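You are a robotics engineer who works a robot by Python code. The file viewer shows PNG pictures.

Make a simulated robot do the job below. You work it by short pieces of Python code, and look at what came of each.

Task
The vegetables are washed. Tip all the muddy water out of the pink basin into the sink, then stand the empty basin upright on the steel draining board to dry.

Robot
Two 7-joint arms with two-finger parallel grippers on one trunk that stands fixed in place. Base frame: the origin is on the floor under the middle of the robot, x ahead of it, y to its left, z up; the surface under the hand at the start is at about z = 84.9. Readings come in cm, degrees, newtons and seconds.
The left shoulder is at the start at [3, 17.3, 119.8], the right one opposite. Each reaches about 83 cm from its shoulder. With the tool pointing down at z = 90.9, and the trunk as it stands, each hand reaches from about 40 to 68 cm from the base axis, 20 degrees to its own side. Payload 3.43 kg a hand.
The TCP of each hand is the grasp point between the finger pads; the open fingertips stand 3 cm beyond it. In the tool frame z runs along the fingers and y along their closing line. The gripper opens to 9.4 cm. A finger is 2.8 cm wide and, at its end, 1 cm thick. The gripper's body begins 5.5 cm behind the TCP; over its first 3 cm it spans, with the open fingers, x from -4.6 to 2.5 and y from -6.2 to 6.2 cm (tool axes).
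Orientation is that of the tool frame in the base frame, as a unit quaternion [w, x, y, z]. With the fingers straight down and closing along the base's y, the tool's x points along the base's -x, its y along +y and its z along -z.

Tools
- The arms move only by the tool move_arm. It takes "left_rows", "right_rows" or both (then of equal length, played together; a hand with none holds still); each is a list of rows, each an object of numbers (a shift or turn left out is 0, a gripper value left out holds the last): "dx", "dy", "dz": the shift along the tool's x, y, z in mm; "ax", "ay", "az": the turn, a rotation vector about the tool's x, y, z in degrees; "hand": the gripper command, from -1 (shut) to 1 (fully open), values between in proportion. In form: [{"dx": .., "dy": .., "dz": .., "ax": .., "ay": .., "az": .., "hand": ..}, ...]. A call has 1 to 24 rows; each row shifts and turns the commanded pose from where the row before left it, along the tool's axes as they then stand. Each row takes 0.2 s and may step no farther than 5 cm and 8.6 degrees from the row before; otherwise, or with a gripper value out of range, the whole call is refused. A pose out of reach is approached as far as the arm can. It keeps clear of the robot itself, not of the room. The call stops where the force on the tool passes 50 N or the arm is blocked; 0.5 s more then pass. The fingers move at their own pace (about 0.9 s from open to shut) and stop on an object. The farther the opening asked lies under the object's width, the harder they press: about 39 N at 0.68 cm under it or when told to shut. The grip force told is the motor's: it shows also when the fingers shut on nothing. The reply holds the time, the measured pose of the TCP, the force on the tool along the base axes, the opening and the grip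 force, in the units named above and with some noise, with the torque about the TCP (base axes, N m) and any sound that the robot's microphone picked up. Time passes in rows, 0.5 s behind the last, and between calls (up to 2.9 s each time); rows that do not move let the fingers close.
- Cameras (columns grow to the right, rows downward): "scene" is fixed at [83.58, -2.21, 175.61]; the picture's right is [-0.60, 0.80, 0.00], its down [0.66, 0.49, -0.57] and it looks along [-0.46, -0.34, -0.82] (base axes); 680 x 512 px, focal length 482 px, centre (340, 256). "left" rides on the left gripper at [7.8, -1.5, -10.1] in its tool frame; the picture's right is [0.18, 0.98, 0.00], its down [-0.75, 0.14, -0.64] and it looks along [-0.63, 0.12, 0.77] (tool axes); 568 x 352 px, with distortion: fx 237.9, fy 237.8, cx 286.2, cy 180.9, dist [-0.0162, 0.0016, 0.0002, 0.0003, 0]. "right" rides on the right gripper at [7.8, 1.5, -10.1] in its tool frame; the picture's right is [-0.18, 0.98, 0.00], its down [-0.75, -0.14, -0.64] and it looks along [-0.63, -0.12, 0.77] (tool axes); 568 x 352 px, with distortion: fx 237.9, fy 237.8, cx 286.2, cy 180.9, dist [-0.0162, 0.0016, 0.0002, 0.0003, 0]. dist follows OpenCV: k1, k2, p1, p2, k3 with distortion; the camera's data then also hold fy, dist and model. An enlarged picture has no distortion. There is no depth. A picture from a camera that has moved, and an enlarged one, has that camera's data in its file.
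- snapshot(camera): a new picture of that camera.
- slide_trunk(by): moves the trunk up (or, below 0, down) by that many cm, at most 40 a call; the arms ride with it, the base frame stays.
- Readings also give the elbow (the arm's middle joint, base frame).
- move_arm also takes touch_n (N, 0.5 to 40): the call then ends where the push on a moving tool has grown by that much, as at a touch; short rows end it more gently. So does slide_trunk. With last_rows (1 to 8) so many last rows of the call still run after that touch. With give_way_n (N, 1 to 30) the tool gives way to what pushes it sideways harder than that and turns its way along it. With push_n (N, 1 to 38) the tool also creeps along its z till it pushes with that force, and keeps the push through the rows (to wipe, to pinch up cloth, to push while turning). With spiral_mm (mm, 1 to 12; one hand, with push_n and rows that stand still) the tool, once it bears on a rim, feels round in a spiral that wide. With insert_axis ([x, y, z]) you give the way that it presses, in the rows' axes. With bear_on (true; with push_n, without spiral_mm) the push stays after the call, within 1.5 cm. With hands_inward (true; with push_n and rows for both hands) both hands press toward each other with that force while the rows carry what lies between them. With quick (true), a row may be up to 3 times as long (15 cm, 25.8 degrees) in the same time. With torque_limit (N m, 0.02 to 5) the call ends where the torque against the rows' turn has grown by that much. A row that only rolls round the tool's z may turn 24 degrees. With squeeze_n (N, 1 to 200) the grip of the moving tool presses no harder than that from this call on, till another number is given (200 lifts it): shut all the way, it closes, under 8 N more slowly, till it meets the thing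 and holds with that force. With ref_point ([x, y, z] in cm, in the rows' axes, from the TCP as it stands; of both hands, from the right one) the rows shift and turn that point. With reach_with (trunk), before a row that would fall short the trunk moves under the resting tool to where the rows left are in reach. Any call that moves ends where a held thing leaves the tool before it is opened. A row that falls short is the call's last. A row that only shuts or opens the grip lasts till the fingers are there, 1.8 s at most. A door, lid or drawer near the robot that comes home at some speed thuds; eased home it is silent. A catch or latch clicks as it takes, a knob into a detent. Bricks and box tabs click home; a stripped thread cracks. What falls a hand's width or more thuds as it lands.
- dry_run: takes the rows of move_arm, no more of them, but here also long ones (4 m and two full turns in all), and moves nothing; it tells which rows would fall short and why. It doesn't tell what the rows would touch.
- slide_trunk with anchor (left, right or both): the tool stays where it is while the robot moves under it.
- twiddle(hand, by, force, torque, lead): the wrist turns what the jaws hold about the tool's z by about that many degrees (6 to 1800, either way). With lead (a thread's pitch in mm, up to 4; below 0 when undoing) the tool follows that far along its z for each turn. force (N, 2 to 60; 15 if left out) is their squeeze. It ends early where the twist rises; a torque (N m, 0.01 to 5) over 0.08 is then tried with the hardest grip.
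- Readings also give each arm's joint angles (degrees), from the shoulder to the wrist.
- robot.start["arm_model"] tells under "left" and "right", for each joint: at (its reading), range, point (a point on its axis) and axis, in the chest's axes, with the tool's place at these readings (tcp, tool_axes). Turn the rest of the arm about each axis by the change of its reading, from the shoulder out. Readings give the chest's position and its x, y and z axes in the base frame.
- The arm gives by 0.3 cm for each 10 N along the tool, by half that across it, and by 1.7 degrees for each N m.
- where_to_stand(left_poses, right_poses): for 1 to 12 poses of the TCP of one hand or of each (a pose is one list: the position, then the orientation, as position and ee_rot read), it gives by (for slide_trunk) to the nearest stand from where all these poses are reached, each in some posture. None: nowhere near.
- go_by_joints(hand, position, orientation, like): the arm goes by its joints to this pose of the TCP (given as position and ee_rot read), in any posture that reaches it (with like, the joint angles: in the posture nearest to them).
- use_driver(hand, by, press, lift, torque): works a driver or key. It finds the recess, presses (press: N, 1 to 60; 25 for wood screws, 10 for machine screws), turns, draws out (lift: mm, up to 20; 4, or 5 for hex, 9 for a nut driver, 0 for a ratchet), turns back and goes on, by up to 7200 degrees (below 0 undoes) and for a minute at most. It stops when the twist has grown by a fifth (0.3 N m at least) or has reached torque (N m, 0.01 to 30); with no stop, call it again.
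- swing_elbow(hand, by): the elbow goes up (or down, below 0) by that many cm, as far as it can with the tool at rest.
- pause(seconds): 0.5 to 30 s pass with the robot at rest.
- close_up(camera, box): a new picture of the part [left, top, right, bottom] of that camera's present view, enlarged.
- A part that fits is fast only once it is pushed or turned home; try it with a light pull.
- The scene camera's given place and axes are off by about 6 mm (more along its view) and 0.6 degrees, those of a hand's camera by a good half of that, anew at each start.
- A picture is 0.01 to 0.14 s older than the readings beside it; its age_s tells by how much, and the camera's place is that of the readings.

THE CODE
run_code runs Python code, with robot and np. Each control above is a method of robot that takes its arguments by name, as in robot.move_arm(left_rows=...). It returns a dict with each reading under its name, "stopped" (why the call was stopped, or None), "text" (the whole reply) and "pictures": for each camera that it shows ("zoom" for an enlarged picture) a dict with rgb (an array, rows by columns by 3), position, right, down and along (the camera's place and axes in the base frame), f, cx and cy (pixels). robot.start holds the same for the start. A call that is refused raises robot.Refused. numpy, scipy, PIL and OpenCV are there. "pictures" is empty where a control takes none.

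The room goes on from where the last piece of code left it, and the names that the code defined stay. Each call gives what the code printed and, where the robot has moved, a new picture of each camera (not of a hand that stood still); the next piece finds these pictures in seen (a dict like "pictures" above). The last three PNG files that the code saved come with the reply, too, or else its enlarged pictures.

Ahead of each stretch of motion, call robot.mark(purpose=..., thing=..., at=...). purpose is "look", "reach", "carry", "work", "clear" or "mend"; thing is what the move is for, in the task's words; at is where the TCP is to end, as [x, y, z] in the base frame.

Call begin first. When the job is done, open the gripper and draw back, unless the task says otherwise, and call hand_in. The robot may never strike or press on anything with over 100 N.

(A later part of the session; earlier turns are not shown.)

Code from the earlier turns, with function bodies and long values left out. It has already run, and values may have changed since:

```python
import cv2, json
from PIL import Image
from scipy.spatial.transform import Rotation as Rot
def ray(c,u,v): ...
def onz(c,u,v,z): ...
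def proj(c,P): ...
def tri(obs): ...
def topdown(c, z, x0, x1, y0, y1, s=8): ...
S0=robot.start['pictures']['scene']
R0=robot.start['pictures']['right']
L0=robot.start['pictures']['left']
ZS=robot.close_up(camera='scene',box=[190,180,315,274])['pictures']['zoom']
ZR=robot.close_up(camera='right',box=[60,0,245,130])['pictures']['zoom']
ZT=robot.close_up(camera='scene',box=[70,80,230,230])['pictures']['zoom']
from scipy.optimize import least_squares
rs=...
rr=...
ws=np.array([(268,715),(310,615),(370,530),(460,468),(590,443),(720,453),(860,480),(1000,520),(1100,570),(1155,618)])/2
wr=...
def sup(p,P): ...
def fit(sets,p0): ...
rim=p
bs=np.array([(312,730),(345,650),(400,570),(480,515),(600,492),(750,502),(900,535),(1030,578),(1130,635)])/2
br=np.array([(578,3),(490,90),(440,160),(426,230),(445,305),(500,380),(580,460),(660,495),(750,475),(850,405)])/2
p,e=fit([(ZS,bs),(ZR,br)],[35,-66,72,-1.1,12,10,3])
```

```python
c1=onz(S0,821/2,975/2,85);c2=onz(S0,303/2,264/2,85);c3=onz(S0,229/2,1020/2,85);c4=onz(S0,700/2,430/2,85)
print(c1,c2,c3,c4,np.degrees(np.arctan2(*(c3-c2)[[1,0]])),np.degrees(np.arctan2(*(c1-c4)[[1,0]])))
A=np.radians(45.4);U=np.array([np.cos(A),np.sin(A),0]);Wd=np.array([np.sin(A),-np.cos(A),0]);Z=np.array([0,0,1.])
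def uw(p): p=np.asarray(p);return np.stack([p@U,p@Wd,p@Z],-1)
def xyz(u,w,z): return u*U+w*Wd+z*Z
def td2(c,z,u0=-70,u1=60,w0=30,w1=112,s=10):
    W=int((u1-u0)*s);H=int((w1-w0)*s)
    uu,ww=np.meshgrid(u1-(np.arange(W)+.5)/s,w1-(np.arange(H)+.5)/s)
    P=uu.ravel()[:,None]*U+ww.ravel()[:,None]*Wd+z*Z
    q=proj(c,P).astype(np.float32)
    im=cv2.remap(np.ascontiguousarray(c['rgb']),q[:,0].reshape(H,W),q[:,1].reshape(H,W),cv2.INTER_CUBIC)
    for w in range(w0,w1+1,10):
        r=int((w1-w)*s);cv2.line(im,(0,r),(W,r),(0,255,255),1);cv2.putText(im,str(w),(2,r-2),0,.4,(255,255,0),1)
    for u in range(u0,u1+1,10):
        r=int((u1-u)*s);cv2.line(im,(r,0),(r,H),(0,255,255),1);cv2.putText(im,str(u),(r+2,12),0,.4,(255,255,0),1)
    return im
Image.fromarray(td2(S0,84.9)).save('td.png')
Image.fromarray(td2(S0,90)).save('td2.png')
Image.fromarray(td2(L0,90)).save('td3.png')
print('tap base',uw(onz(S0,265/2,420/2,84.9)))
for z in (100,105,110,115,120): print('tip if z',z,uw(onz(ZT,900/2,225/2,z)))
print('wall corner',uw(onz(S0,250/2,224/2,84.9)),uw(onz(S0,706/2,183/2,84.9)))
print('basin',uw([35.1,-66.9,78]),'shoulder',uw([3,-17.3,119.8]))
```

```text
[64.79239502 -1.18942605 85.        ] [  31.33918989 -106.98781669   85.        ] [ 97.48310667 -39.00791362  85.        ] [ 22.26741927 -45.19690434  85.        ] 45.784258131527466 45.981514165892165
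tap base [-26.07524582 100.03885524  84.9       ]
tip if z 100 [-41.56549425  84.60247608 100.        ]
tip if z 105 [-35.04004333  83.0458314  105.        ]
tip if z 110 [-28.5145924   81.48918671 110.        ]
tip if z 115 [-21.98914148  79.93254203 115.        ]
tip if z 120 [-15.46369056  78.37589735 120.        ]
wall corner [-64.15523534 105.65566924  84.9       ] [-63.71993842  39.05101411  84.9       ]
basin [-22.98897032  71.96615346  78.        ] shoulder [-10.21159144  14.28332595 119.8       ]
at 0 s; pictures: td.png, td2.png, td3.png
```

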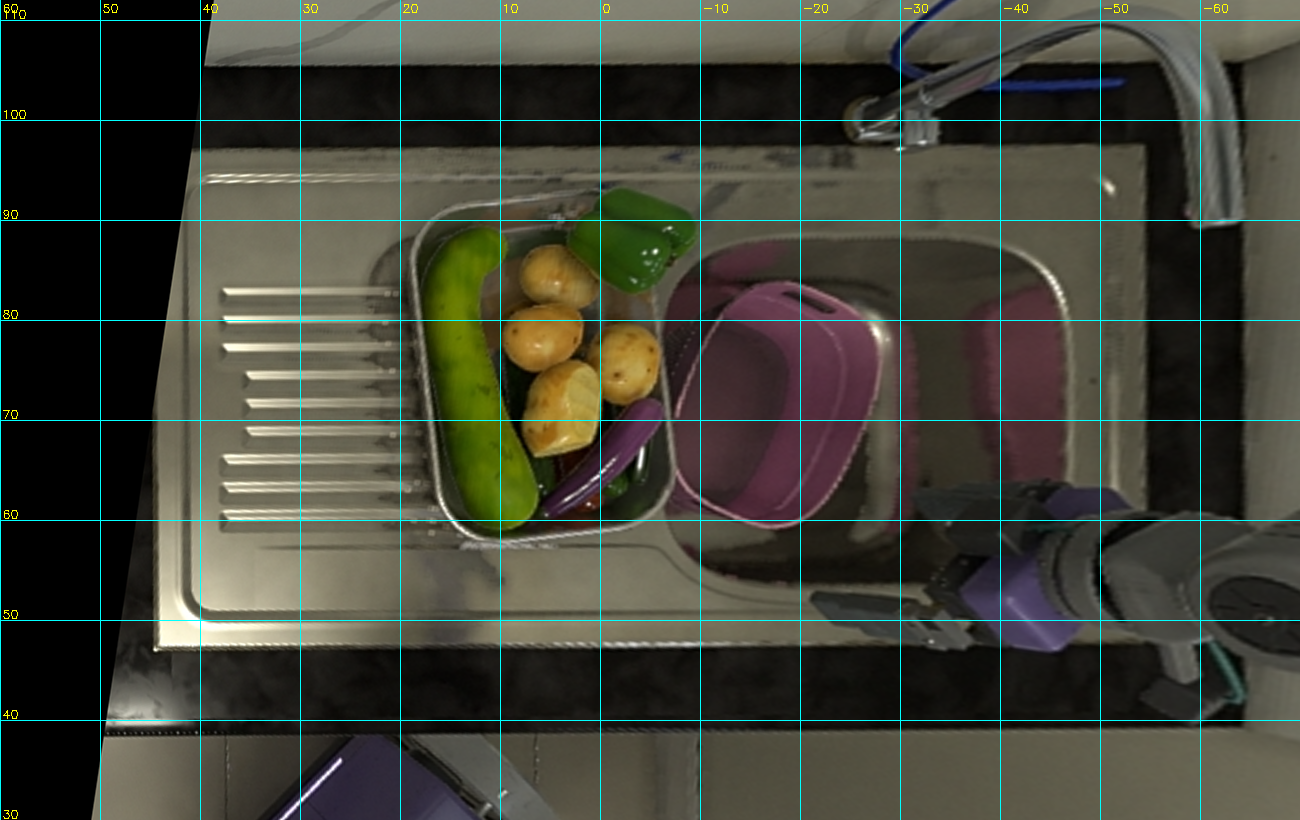

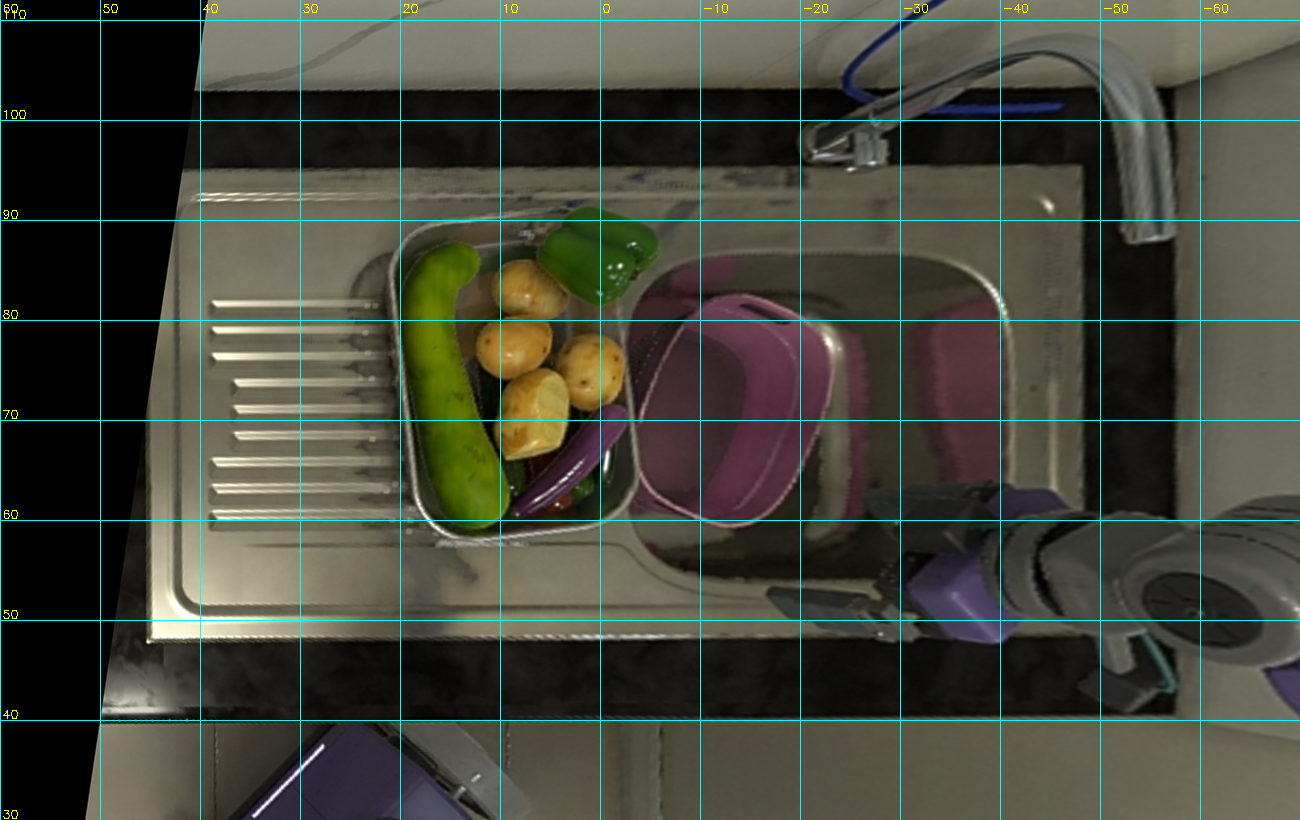

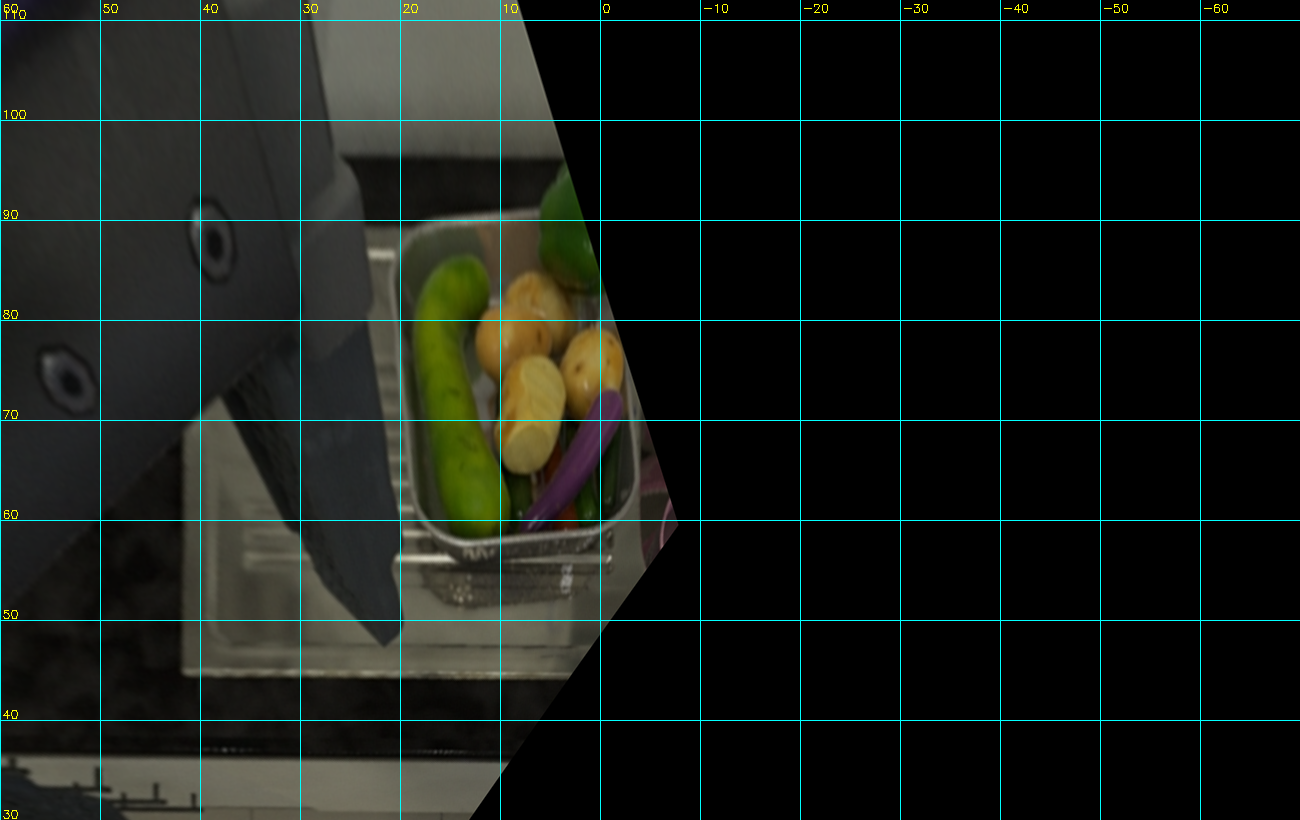

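```python
from scipy.spatial.transform import Slerp
from scipy.interpolate import PchipInterpolator, CubicSpline
def q2R(q): return Rot.from_quat([q[1],q[2],q[3],q[0]]).as_matrix()
def R2q(R): q=Rot.from_matrix(R).as_quat(); return [q[3],q[0],q[1],q[2]]
def T(R,p): M=np.eye(4);M[:3,:3]=R;M[:3,3]=p;return M
def rx(a): return Rot.from_euler('x',a,degrees=True).as_matrix()
def ry(a): return Rot.from_euler('y',a,degrees=True).as_matrix()
def rz(a): return Rot.from_euler('z',a,degrees=True).as_matrix()
def meas(r): return T(q2R(r['right_ee_rot']),r['right_position'])
def torows(T0,Ts,hands=None):
    rows=[];P=T0
    for i,M in enumerate(Ts):
        D=np.linalg.inv(P)@M;a=Rot.from_matrix(D[:3,:3]).as_rotvec(degrees=True);d=D[:3,3]*10
        r=dict(dx=float(d[0]),dy=float(d[1]),dz=float(d[2]),ax=float(a[0]),ay=float(a[1]),az=float(a[2]))
        if hands is not None: r['hand']=float(hands[i])
        rows.append(r);P=M
    return rows
def maxstep(rows): return max(np.linalg.norm([r['dx'],r['dy'],r['dz']]) for r in rows),max(np.linalg.norm([r['ax'],r['ay'],r['az']]) for r in rows)
Rdown=np.diag([-1.,1,-1])
B0=T(rz(-69.2),[35.15,-66.9,78.0])
G=T(rx(6)@ry(-10)@Rdown,[0,-9.5,-1.5])
print(G[:3,2])
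def bpose(u,w,z,yaw,phi):  # by the pouring lip
    R=rz(yaw)@rx(-phi);return T(R,xyz(u,w,z)-R@[0,9.7,0])
def bcent(u,w,z,yaw): return T(rz(yaw),xyz(u,w,z))
Tg=B0@G;Tpre=Tg@T(np.eye(3),[0,0,-11])
cmd=meas(robot.start)
keys=[Tpre,Tg,bpose(-15,75,82,-66,0)@G,bpose(-20,72,82,-55,35)@G,bpose(-25,70,82,-47,70)@G,bpose(-30,70,84,-44,106)@G,
      bpose(-18,67,93,-44,60)@G,bcent(-15,63,110,-44)@G,bcent(8,63,110,-44)@G,bcent(31.7,67,108,-44)@G,bcent(31.7,68,96,-44)@G]
for k in keys: print(np.round(k[:3,3],1),np.round(uw(k[:3,3]),1),'wrist',np.round(uw((k@[0,0,-20.5,1])[:3]),1),'cam',np.round(uw((k@[7.8,1.5,-10.1,1])[:3]),1))
print(robot.dry_run(right_rows=torows(cmd,keys))['text'])
print('cut potato',uw(tri([(S0,515/2,598/2),(R0,755/2.5,432/2.5),(L0,175/2.5,300/2.5)])[0]))
print('potato',uw(tri([(S0,471/2,557/2),(R0,643/2.5,432/2.5),(L0,60/2.5,268/2.5)])[0]))
print('aub',uw(tri([(S0,519/2,539/2),(R0,667/2.5,385/2.5),(L0,58/2.5,218/2.5)])[0]))
print('gourd',uw(tri([(S0,603/2,640/2),(R0,875/2.5,378/2.5),(L0,302/2.5,288/2.5)])[0]))
ZL=robot.close_up(camera='left',box=[180,130,300,225])['pictures']['zoom']
ZB=robot.close_up(camera='scene',box=[270,390,420,502])['pictures']['zoom']
```

```text
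[ 0.17364818  0.10294044 -0.97941287]
[ 24.5 -68.9  87.3] [-31.8  65.8  87.3] wrist [-32.3  61.7 107.4] cam [-27.4  57.5  96. ]
[ 26.3 -70.3  76.5] [-31.6  68.   76.5] wrist [-32.   63.9  96.6] cam [-27.1  59.7  85.2]
[ 25.3 -71.2  80.5] [-32.9  68.   80.5] wrist [-33.5  63.9 100.6] cam [-28.9  59.4  89.2]
[ 23.6 -74.3  91.8] [-36.3  69.   91.8] wrist [-26.   67.3 109.4] cam [-29.2  60.7  98.6]
[ 26.5 -72.4  99.5] [-33.   69.7  99.5] wrist [-14.7  66.9 108.4] cam [-24.2  60.6 101.9]
[ 31.5 -67.7 102.9] [-26.1  70.  102.9] wrist [-6.3 66.2 99.4] cam [-18.   60.4  99.9]
[ 27.5 -67.7 108.9] [-28.9  67.1 108.9] wrist [-12.6  63.4 120.7] cam [-21.2  57.6 112.7]
[ 27.7 -61.7 108.5] [-24.5  63.1 108.5] wrist [-26.6  59.6 128.6] cam [-24.   53.7 117.2]
[ 43.9 -45.4 108.5] [ -1.5  63.1 108.5] wrist [ -3.6  59.6 128.6] cam [ -1.   53.7 117.2]
[ 63.4 -31.3 106.5] [ 22.2  67.1 106.5] wrist [ 20.1  63.6 126.6] cam [ 22.7  57.7 115.2]
[ 64.1 -32.   94.5] [22.2 68.1 94.5] wrist [ 20.1  64.6 114.6] cam [ 22.7  58.7 103.2]
every row is in reach
cut potato [ 7.11970228 69.98475165 90.52078476]
potato [ 0.97909446 74.57074929 90.06351885]
aub [-3.66230353e-02  6.94520525e+01  9.11101339e+01]
gourd [12.03210743 62.22452089 89.05785208]
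at 0 s; pictures: scene, 009_zoom.png, 010_zoom.png
```

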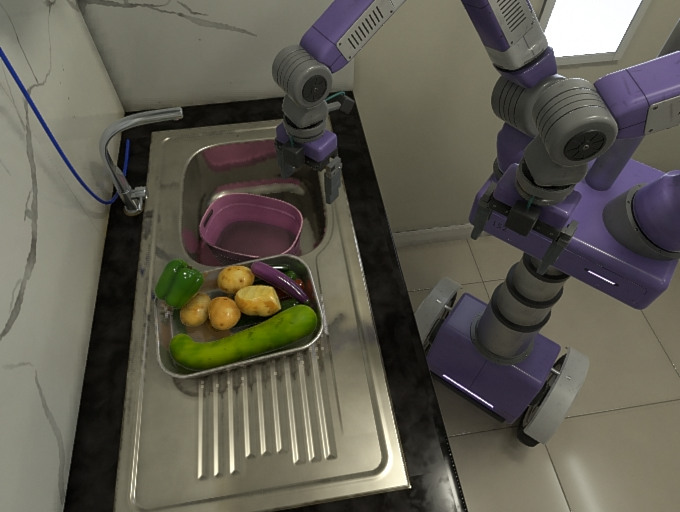

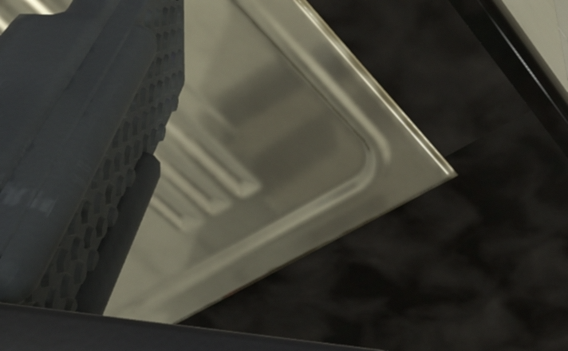

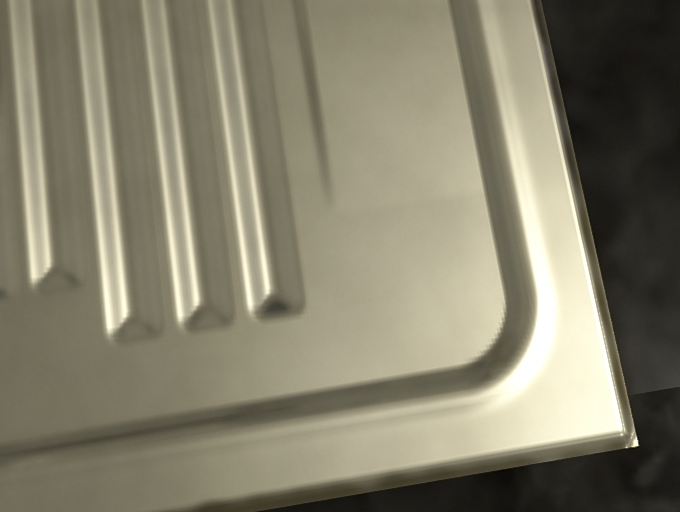

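```python
def ease(n): t=np.arange(1,n+1)/n; return 0.5-0.5*np.cos(np.pi*t)
def bez(T0,T1,n,c=None):
    sl=Slerp([0,1],Rot.from_matrix([T0[:3,:3],T1[:3,:3]]));p0,p1=T0[:3,3],T1[:3,3]
    if c is None: c=(p0+p1)/2
    return [T(sl(min(s,1)).as_matrix(),(1-s)**2*p0+2*s*(1-s)*np.asarray(c)+s*s*p1) for s in ease(n)]
Tpre=Tg@T(np.eye(3),[0,0,-8])
Ts=bez(cmd,Tpre,16,c=Tpre[:3,3]-Tpre[:3,2]*19)
rows=torows(cmd,Ts,np.linspace(1,0.06,16));print(maxstep(rows))
robot.mark(purpose='reach',thing='pink basin',at=[float(v) for v in Tg[:3,3]])
r=robot.move_arm(right_rows=rows);print(r['text']);cmd=Tpre
print(np.round(Tpre[:3,3],2),np.round(R2q(Tpre[:3,:3]),3))
```

```text
(np.float64(41.86133368249122), np.float64(6.903799727340954))
time_s: 3.6
left_position: [35.88, -6.32, 121.22]
left_ee_rot: [0.0, 0.0, 1.0, 0.0]
left_wrist_force: [0.0, -0.1, 0.5]
left_torque: [-0.02, 0.0, -0.04]
left_width: 9.39
left_gripper_force: 0.0
left_joint angles: [-43.8, 27.4, -2.1, 98.1, -14.9, 68.7, 49.0]
left_elbow: [16.05, 15.12, 149.57]
right_position: [25.06, -69.16, 84.25]
right_ee_rot: [0.101, 0.57, 0.816, -0.009]
right_wrist_force: [-0.7, -0.5, -1.1]
right_torque: [0.01, 0.0, 0.06]
right_width: 5.01
right_gripper_force: 0.1
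right_joint angles: [64.5, 54.5, -9.8, 69.6, 13.7, 28.2, -10.4]
right_elbow: [14.24, -46.93, 126.12]
right joints allow a turn about the tool's z of: [210.0, -200.0]
trunk travel left (down, up): [-31.5, 9.5]
chest position: [-0.07, -0.07, 119.81]
chest axes: [[1.0, 0.0, -0.0001], [0.0, 1.0, 0.0001], [0.0001, -0.0001, 1.0]]
[ 25.01 -69.27  84.34] [ 0.101  0.569  0.816 -0.007]
at 4 s; pictures: scene, right
```

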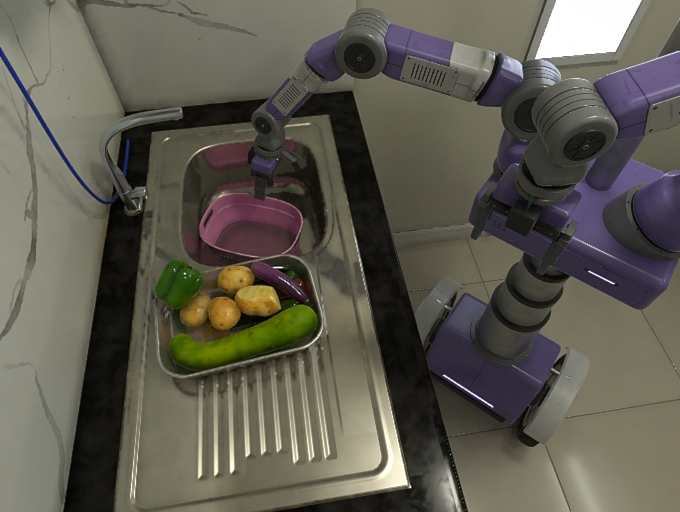

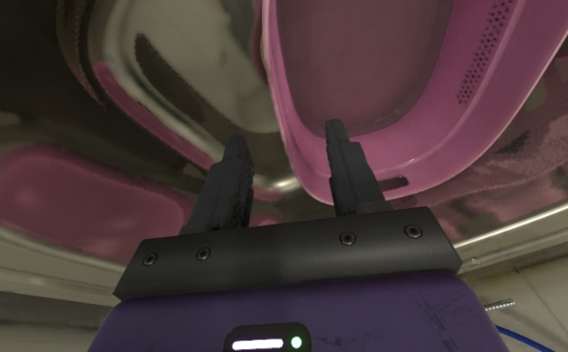

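```python
R1=seen['right'];S1=seen['scene']
def rimpts(B,a=12.87,b=9.68,n=2.9,z=0,N=120):
    t=np.linspace(0,2*np.pi,N);P=np.stack([a*np.sign(np.cos(t))*np.abs(np.cos(t))**(2/n),b*np.sign(np.sin(t))*np.abs(np.sin(t))**(2/n),np.full(N,z),np.ones(N)],1)
    return (P@B.T)[:,:3]
def overlay(c,sets,name,s=2.5):
    im=cv2.resize(np.ascontiguousarray(c['rgb']),None,fx=s,fy=s,interpolation=cv2.INTER_CUBIC)
    for P in sets:
        P=P[(P-c['position'])@c['along']>1]
        for u,v in proj(c,P):
            if abs(u)<3000 and abs(v)<3000: cv2.circle(im,(int(u*s),int(v*s)),2,(0,255,0),-1)
    Image.fromarray(im).save(name)
overlay(R1,[rimpts(B0),rimpts(B0,11.54,8.27,2.76,-10)],'a.png')
Z1=robot.close_up(camera='scene',box=[180,120,350,270])['pictures']['zoom']
overlay(Z1,[rimpts(B0),np.array([(meas(r)@[0,y,3,1])[:3] for y in(-2.5,2.5,3.5)])],'b.png',2)
```

```text
at 4 s; pictures: a.png, b.png
```

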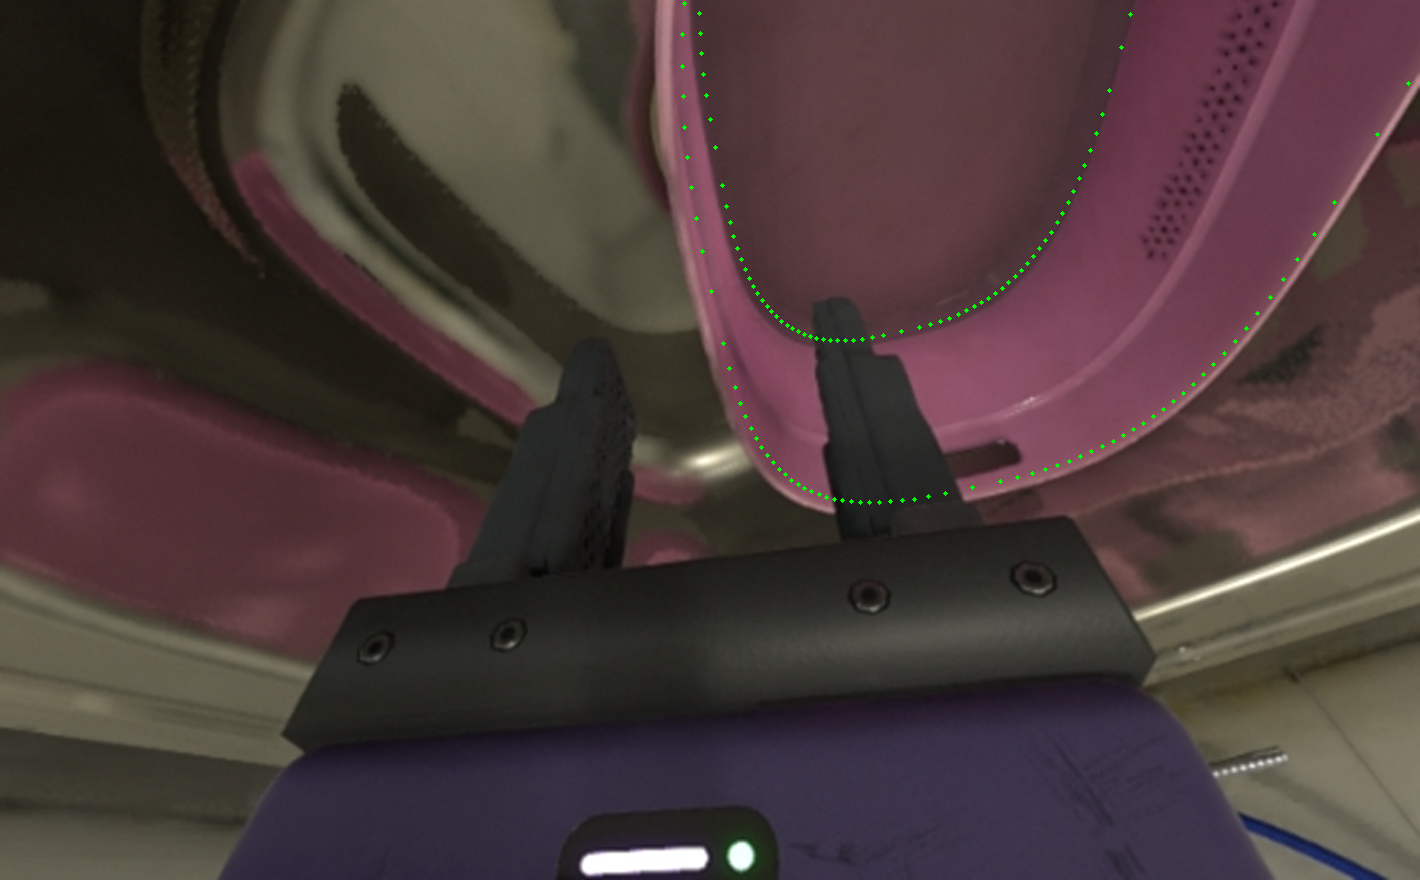

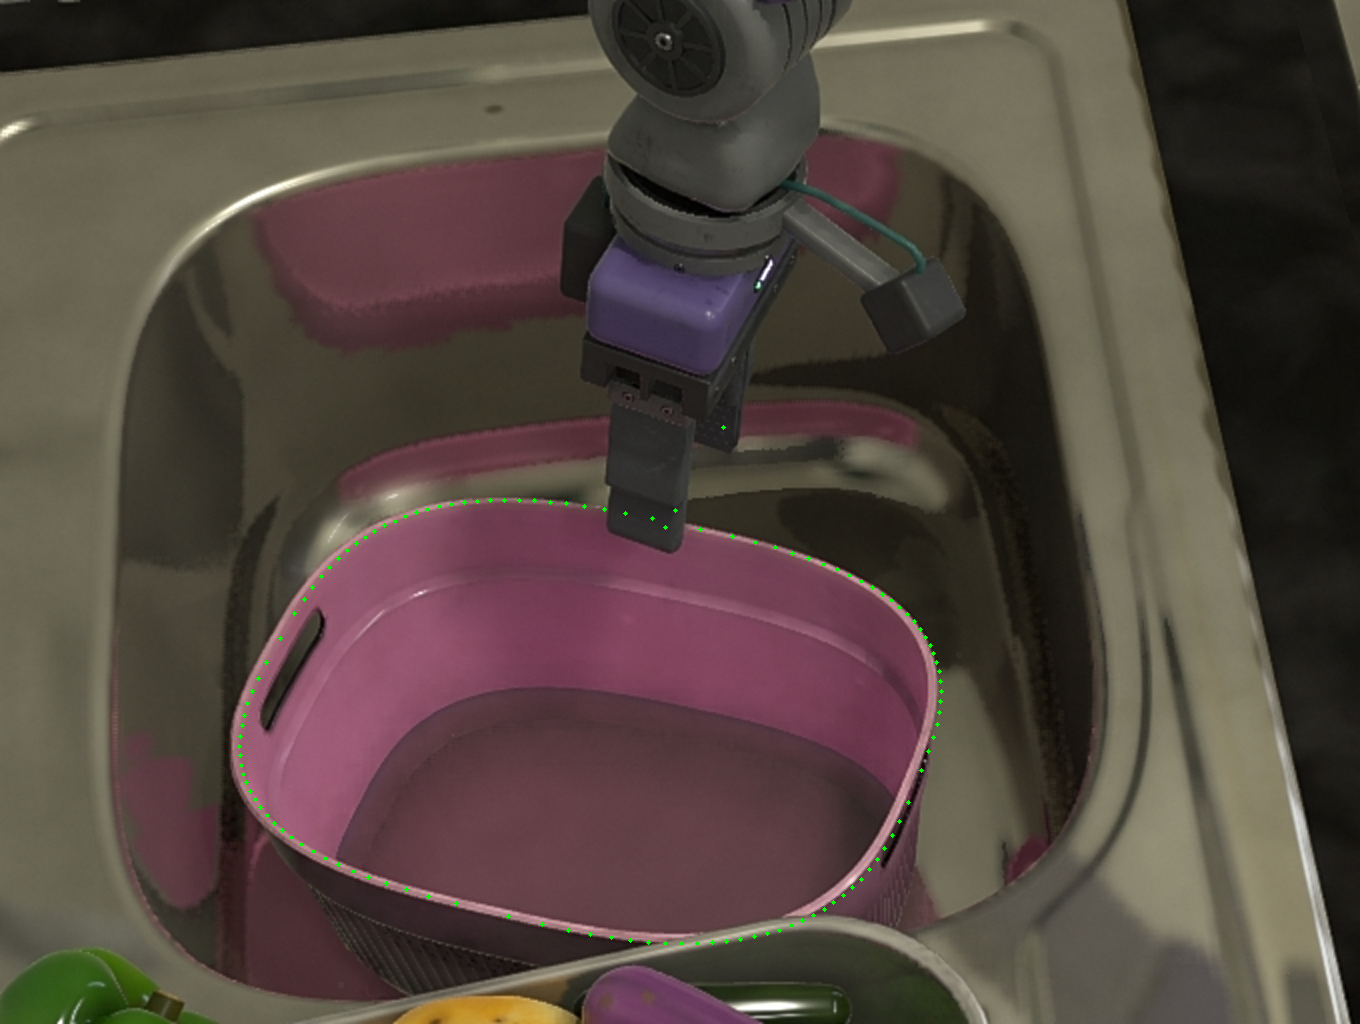

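```python
r1=np.array([(665,5),(665,100),(675,190),(693,280),(715,360),(742,435),(780,485),(825,508),(990,496),(1080,468),(1160,420),(1230,355),(1290,280),(1350,190),(1412,90)])/2.5
p,e=fit([(ZS,rs),(ZR,rr),(R1,r1),(R1,r1)],rim);print(p,np.degrees(p[3]),e)
p2,e=fit([(ZR,rr),(R1,r1)],rim);print(p2,np.degrees(p2[3]),e)
M=meas(r)
for z in (78,78.4): print(np.round([(np.linalg.inv(B0)@np.r_[onz(R1,u,v,z),1])[:3] for u,v in r1[:6]],2).tolist())
print(proj(R1,np.array([(M@[x,y,3,1])[:3] for y in(-2.5,2.5) for x in (1.2,-1.2)]))*2.5)
```

```text
[ 35.10345126 -66.97393752  78.17946724  -1.19773848  12.96530933
   9.80759556   2.85937353] -68.62535968641747 0.28917852612627976
[ 34.77066277 -66.47867029  78.49728637  -1.20485357  12.93735424
   9.67202919   2.95391426] -69.03302440564228 0.251383579535164
[[-7.69, -9.29, 0.0], [-5.95, -9.73, 0.0], [-3.86, -10.01, 0.0], [-1.16, -10.12, 0.0], [1.96, -10.06, 0.0], [5.85, -9.76, 0.0]]
[[-7.78, -9.3, 0.4], [-6.08, -9.73, 0.4], [-4.04, -10.0, 0.4], [-1.42, -10.11, 0.4], [1.62, -10.05, 0.4], [5.4, -9.76, 0.4]]
[[607.52578073 332.181823  ]
 [633.72706896 409.52362236]
 [809.27806222 297.37455215]
 [817.19272289 380.98982298]]
at 4 s; pictures: none, as the robot has not moved
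```

```python
Tg=B0@T(G[:3,:3],[0,-9.9,-1.5])
Ts=bez(cmd,Tg,7)
rows=torows(cmd,Ts,np.linspace(0.06,-0.25,7))+[dict(hand=-1),dict(hand=-1),dict(hand=-1)]
robot.mark(purpose='reach',thing='pink basin',at=[float(v) for v in Tg[:3,3]])
r=robot.move_arm(right_rows=rows);cmd=Tg
def show(r): print('\n'.join(l for l in r['text'].split('\n') if not l.startswith(('left_','chest a'))), r['stopped'])
show(r);print(np.round(Tg[:3,3],2))
Z2=robot.close_up(camera='scene',box=[180,120,350,270])['pictures']['zoom']
```

```text
time_s: 6.7
right_position: [25.86, -70.35, 76.58]
right_ee_rot: [0.104, 0.567, 0.817, -0.002]
right_wrist_force: [-0.6, 1.4, -0.5]
right_mean force: [-0.36, 1.63, 0.42]
right_torque: [-0.14, -0.31, 0.13]
right_width: 0.85
right_gripper_force: 39.3
right_joint angles: [67.1, 69.7, -8.6, 51.8, 14.2, 30.5, -10.6]
right_elbow: [14.8, -47.18, 117.44]
right joints allow a turn about the tool's z of: [200.0, -190.0]
trunk travel left (down, up): [-31.5, 9.5]
chest position: [-0.1, -0.06, 119.81] None
[ 25.9  -70.42  76.5 ]
at 7 s; pictures: scene, right, 016_zoom.png
```

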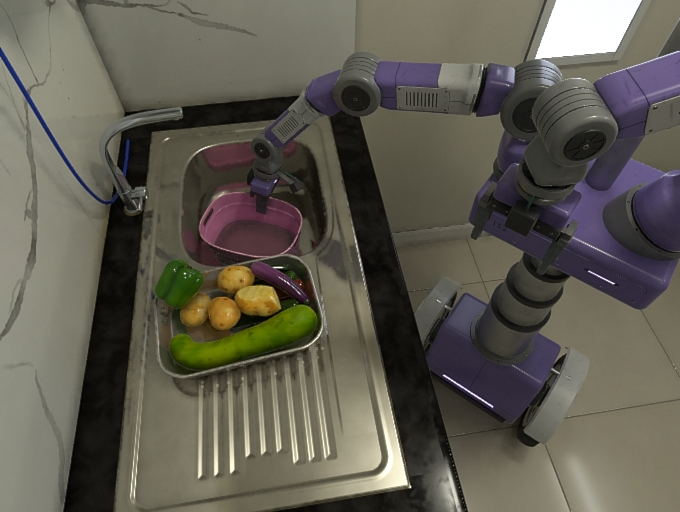

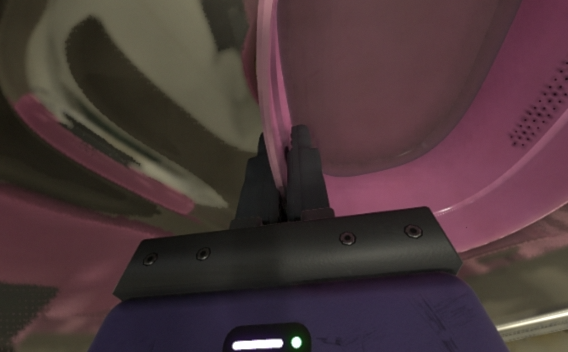

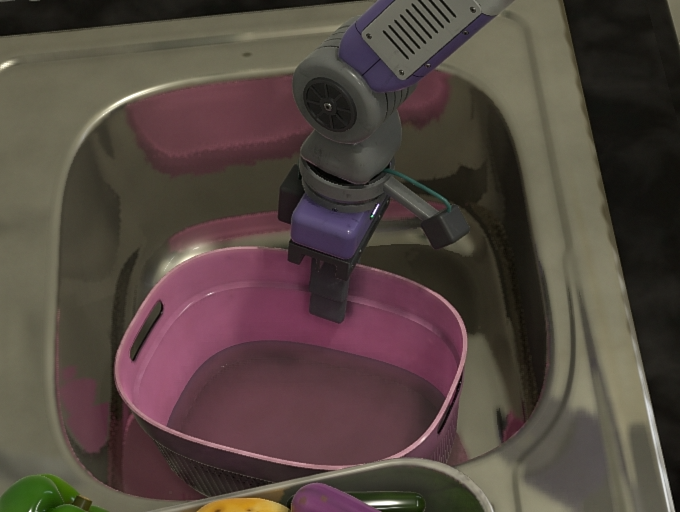

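```python
G=np.linalg.inv(B0)@Tg
R2=seen['right']
print('lip',uw((B0@[0,9.7,0,1])[:3]))
T1=bpose(-14.6,75.2,82.5,-66,0)@G
rows=torows(cmd,bez(cmd,T1,6))
robot.mark(purpose='carry',thing='pink basin',at=[float(v) for v in T1[:3,3]])
r=robot.move_arm(right_rows=rows);cmd=T1
show(r);print(np.round(T1[:3,3],2),np.round(R2q(T1[:3,:3]),3))
Z3=robot.close_up(camera='scene',box=[180,120,350,270])['pictures']['zoom']
overlay(Z3,[rimpts(meas(r)@np.linalg.inv(G))],'b.png',2)
```

```text
lip [-14.13427241  76.03967845  78.        ]
time_s: 8.5
right_position: [25.3, -71.18, 80.88]
right_ee_rot: [0.1, 0.547, 0.831, -0.007]
right_wrist_force: [1.2, 0.8, -7.2]
right_torque: [-0.24, 0.56, 0.01]
right_width: 0.86
right_gripper_force: 38.8
right_joint angles: [66.9, 62.7, -8.6, 57.5, 12.9, 31.9, -13.0]
right_elbow: [14.28, -47.75, 121.14]
right joints allow a turn about the tool's z of: [210.0, -190.0]
trunk travel left (down, up): [-31.5, 9.5]
chest position: [-0.13, -0.05, 119.7] None
[ 25.39 -71.17  81.  ] [ 0.101  0.546  0.832 -0.004]
at 9 s; pictures: scene, right, b.png
```

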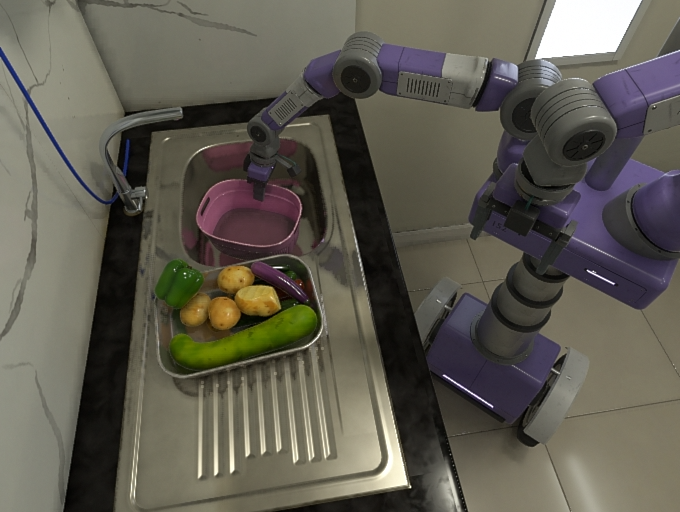

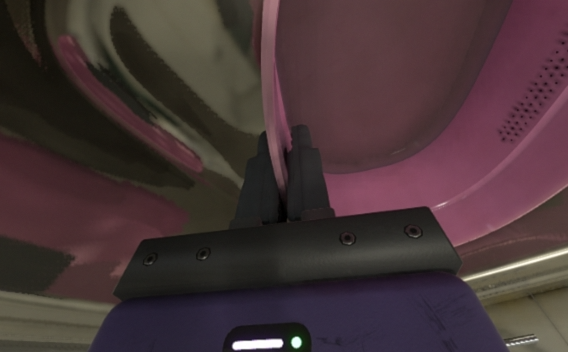

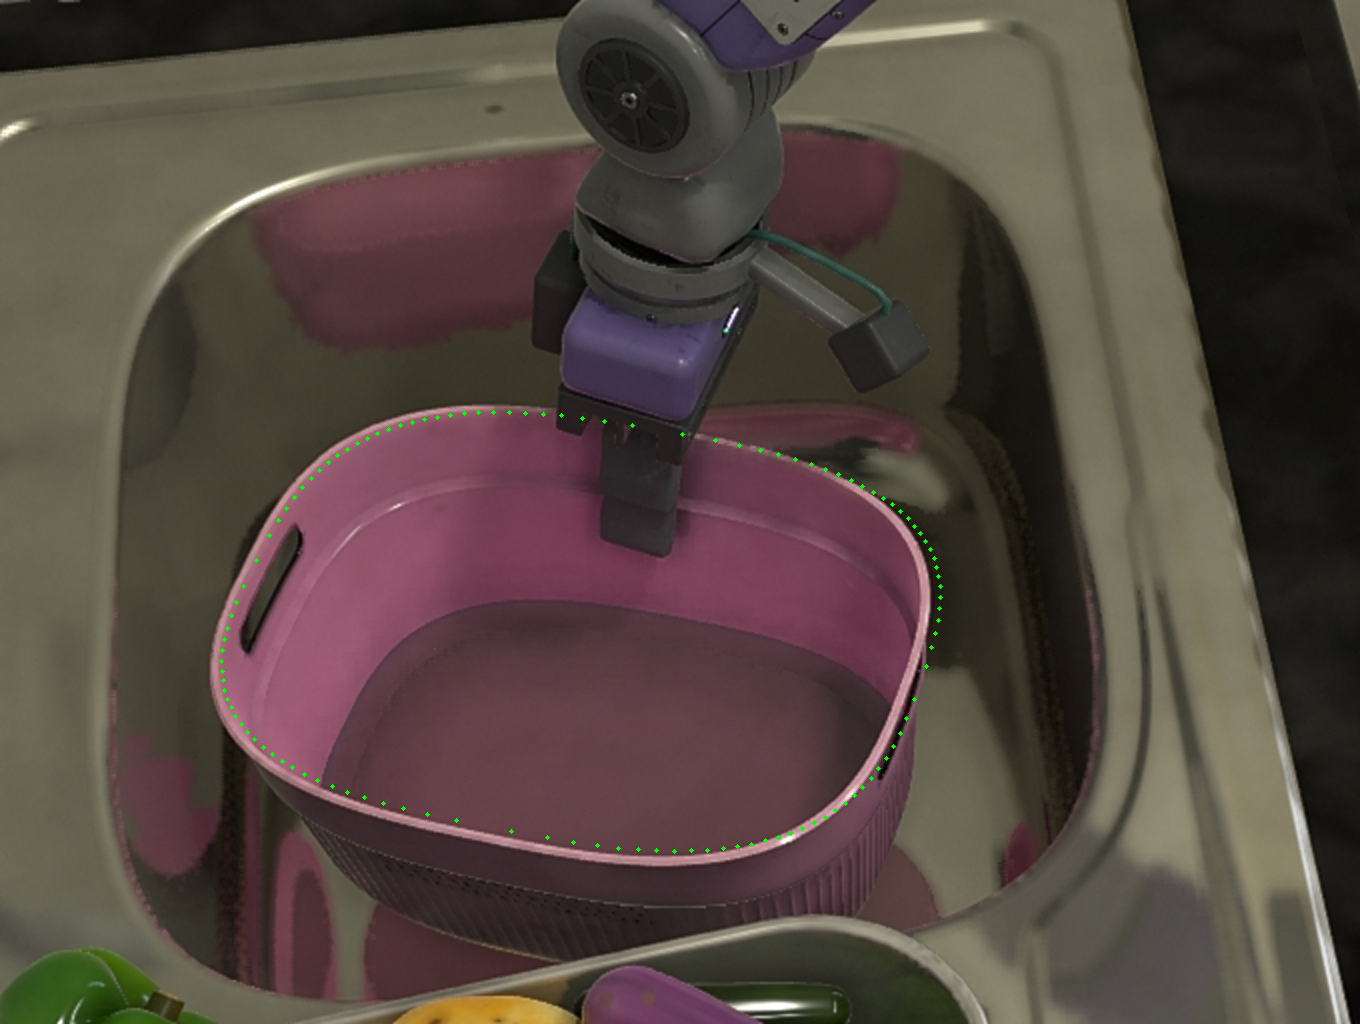

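```python
K=np.array([[0,-14.6,75.2,82.5,-66],[35,-20,72,80.5,-55],[70,-26,70.3,80.5,-46.5],[106,-30,69.8,84,-44]])
pf=PchipInterpolator(K[:,0],K[:,1:])
def pourB(phi): return bpose(*pf(phi),phi)
def bpts(B): return np.vstack([rimpts(B,13.1,10,2.9,0.3),rimpts(B,12.5,9.3,2.9,-5),rimpts(B,11.8,8.5,2.8,-11.5)])
def sinkd(q):
    a=np.abs(q[:,:2]-[-26.6,70.9])-np.array([20.1,17.3])+9
    d=-(np.linalg.norm(np.maximum(a,0),axis=1)+np.minimum(a.max(1),0)-9)
    h=q[:,2]-85
    return np.minimum(np.where(h>0,np.hypot(np.maximum(d,0),h),d),q[:,2]-66.5)
def boxd(q,lo,hi): return np.linalg.norm(np.maximum(np.maximum(np.array(lo)-q,q-np.array(hi)),0),axis=1)
def trayd(q): return np.minimum.reduce([boxd(q,[-3.8,58,84],[20,91,90]),boxd(q,[-2,62,84],[12,85,94]),boxd(q,[8,58,84],[18,88,91.5]),boxd(q,[-3,79,84],[7,90,95.5])])
def tapd(q): return np.minimum(boxd(q,[-28,80.5,108.5],[-24,101,114]),boxd(q,[-29,95,85],[-22,102,112]))
def clear(B):
    q=uw(bpts(B));M=B@G
    h=uw(np.array([(M@p)[:3] for p in ([0,0,-20.5,1],[7.8,1.5,-11,1],[0,0,-9,1])]));rad=np.array([5.5,3,6])
    return np.round([sinkd(q).min(),trayd(q).min(),tapd(q).min(),(sinkd(h)-rad).min(),(trayd(h)-rad).min(),(tapd(h)-rad).min()],1)
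for ph in range(0,107,10): print(ph,clear(pourB(ph)))
print(106,clear(pourB(106)))
st=np.array([1.5,3.5,5,6,6,6,6,5.5,5,4.5,4,3.5,3,2.5,2.5,2,2,2,2,2,2,1.5,1.2,.8]);ph1=np.cumsum(st);print(ph1[-1])
Ts=[pourB(a)@G for a in ph1];rows=torows(cmd,Ts);print(maxstep(rows));print(robot.dry_run(right_rows=rows)['text'])
```

```text
0 [ 3.1  8.5 10.1  5.  22.1 13.4]
10 [ 3.6 10.5 10.6  7.  23.  11.1]
20 [ 4.  12.5 11.   9.  23.5  9.3]
30 [ 3.9 14.4 11.2 10.9 23.6  8.1]
40 [ 3.9 16.3 11.3 12.7 21.7  7.6]
50 [ 3.7 18.3 11.4 14.  19.5  7.6]
60 [ 4.  20.3 11.6 14.7 16.9  7.4]
70 [ 4.  22.  11.4 14.7 13.7  7.3]
80 [ 4.  23.3  9.7 14.5 10.2  7.4]
90 [ 4.2 24.4  8.3 13.3  6.9  7.9]
100 [ 4.5 23.5  7.4 10.8  3.6  8.9]
106 [ 4.9 22.4  6.6  9.2  1.6  9.6]
80.0
(np.float64(17.917194084172866), np.float64(6.3085394545184785))
every row is in reach
at 9 s; pictures: scene
```

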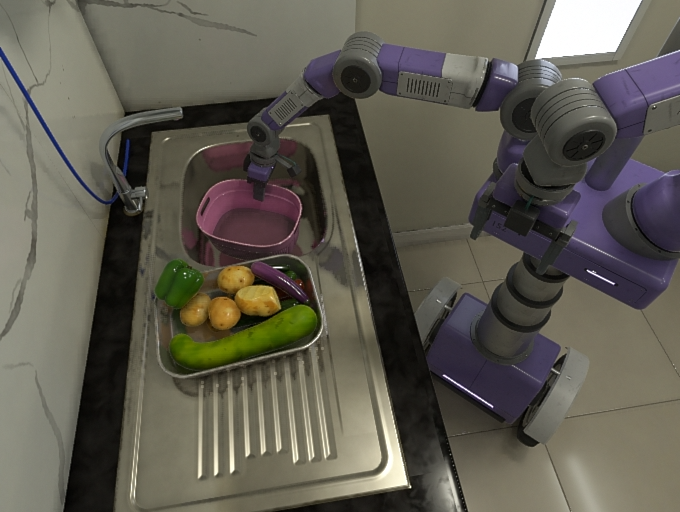

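```python
K=np.array([[0,-14.6,75.2,82.5,-66],[35,-20,72,80.5,-55],[70,-26,70.3,80.5,-46.5],[104,-30.5,69.5,85,-43]])
pf=PchipInterpolator(K[:,0],K[:,1:])
for a in (80,90,104): print(a,clear(pourB(a)))
Ts=[pourB(a)@G for a in ph1];rows=torows(cmd,Ts)
robot.mark(purpose='work',thing='muddy water in the pink basin',at=[float(v) for v in Ts[-1][:3,3]])
r=robot.move_arm(right_rows=rows);cmd=Ts[-1]
show(r);print(np.round(cmd[:3,3],2),np.round(R2q(cmd[:3,:3]),3))
Z4=robot.close_up(camera='scene',box=[130,80,380,290])['pictures']['zoom']
overlay(Z4,[rimpts(meas(r)@np.linalg.inv(G))],'b.png',2)
```

```text
80 [ 4.  23.5  9.6 14.6 10.4  7.4]
90 [ 4.2 24.6  7.8 14.   7.5  7.8]
104 [ 5.2 23.5  6.1 11.1  3.8  9. ]
time_s: 13.9
right_position: [27.03, -72.11, 100.16]
right_ee_rot: [-0.164, 0.261, 0.756, -0.577]
right_wrist_force: [-0.1, -0.6, -2.9]
right_torque: [0.1, -0.03, -0.01]
right_width: 0.82
right_gripper_force: 39.4
right_joint angles: [15.2, 81.4, -77.8, 73.0, -24.4, 37.9, 29.8]
right_elbow: [32.88, -29.9, 119.45]
right joints allow a turn about the tool's z of: [190.0, -220.0]
trunk travel left (down, up): [-31.5, 9.5]
chest position: [-0.13, -0.03, 119.71] None
[ 27.11 -72.14 100.07] [-0.166  0.257  0.755 -0.58 ]
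at 14 s; pictures: scene, right, b.png
```

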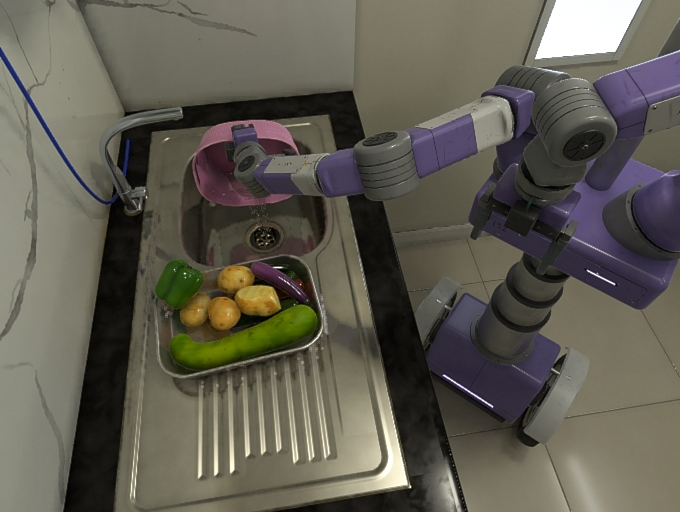

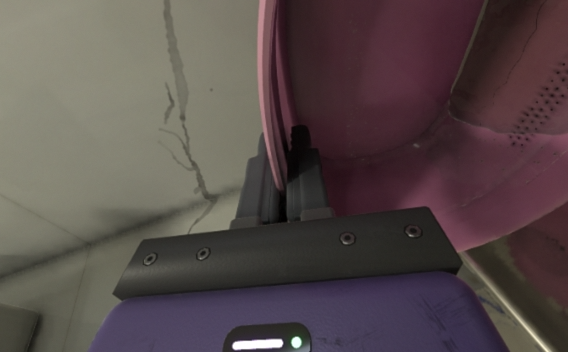

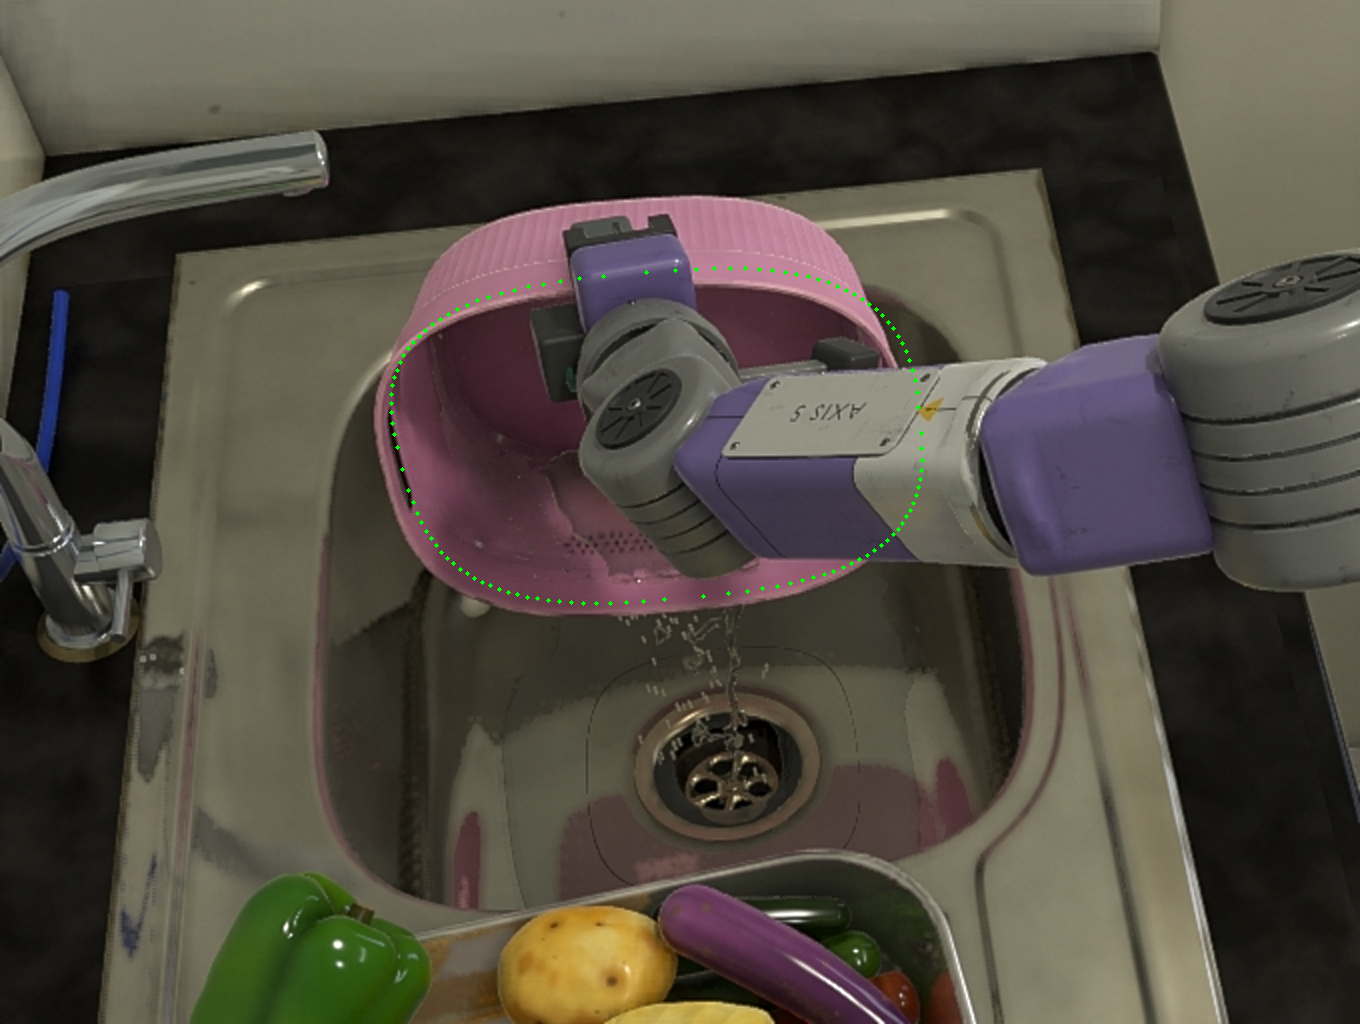

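```python
ph2=80+24*ease(10)
Ts=[pourB(a)@G for a in ph2];rows=torows(cmd,Ts)+[{}]*12
robot.mark(purpose='work',thing='muddy water in the pink basin',at=[float(v) for v in Ts[-1][:3,3]])
r=robot.move_arm(right_rows=[x if x else dict(dx=0) for x in rows]);cmd=Ts[-1]
show(r);print(np.round(cmd[:3,3],2),np.round(R2q(cmd[:3,:3]),3))
Z5=robot.close_up(camera='scene',box=[130,80,380,290])['pictures']['zoom']
Image.fromarray(cv2.resize(Z5['rgb'],None,fx=2,fy=2,interpolation=cv2.INTER_CUBIC)).save('a.png')
Z6=robot.close_up(camera='right',box=[280,0,568,260])['pictures']['zoom']
Image.fromarray(cv2.resize(Z6['rgb'],None,fx=2,fy=2,interpolation=cv2.INTER_CUBIC)).save('b.png')
```

```text
time_s: 18.5
right_position: [30.35, -68.12, 104.32]
right_ee_rot: [0.225, -0.181, -0.633, 0.718]
right_wrist_force: [0.2, 0.4, -1.8]
right_mean force: [-0.26, 0.14, -1.59]
right_torque: [0.05, -0.07, -0.02]
right_width: 0.81
right_gripper_force: 38.5
right_joint angles: [9.8, 95.7, -88.2, 72.4, -30.3, 51.0, 37.1]
right_elbow: [33.99, -24.65, 113.49]
right joints allow a turn about the tool's z of: [160.0, -220.0]
trunk travel left (down, up): [-31.5, 9.5]
chest position: [-0.15, -0.0, 119.71] None
[ 30.31 -68.11 104.38] [ 0.222 -0.178 -0.632  0.72 ]
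at 19 s; pictures: scene, right, a.png, b.png
```

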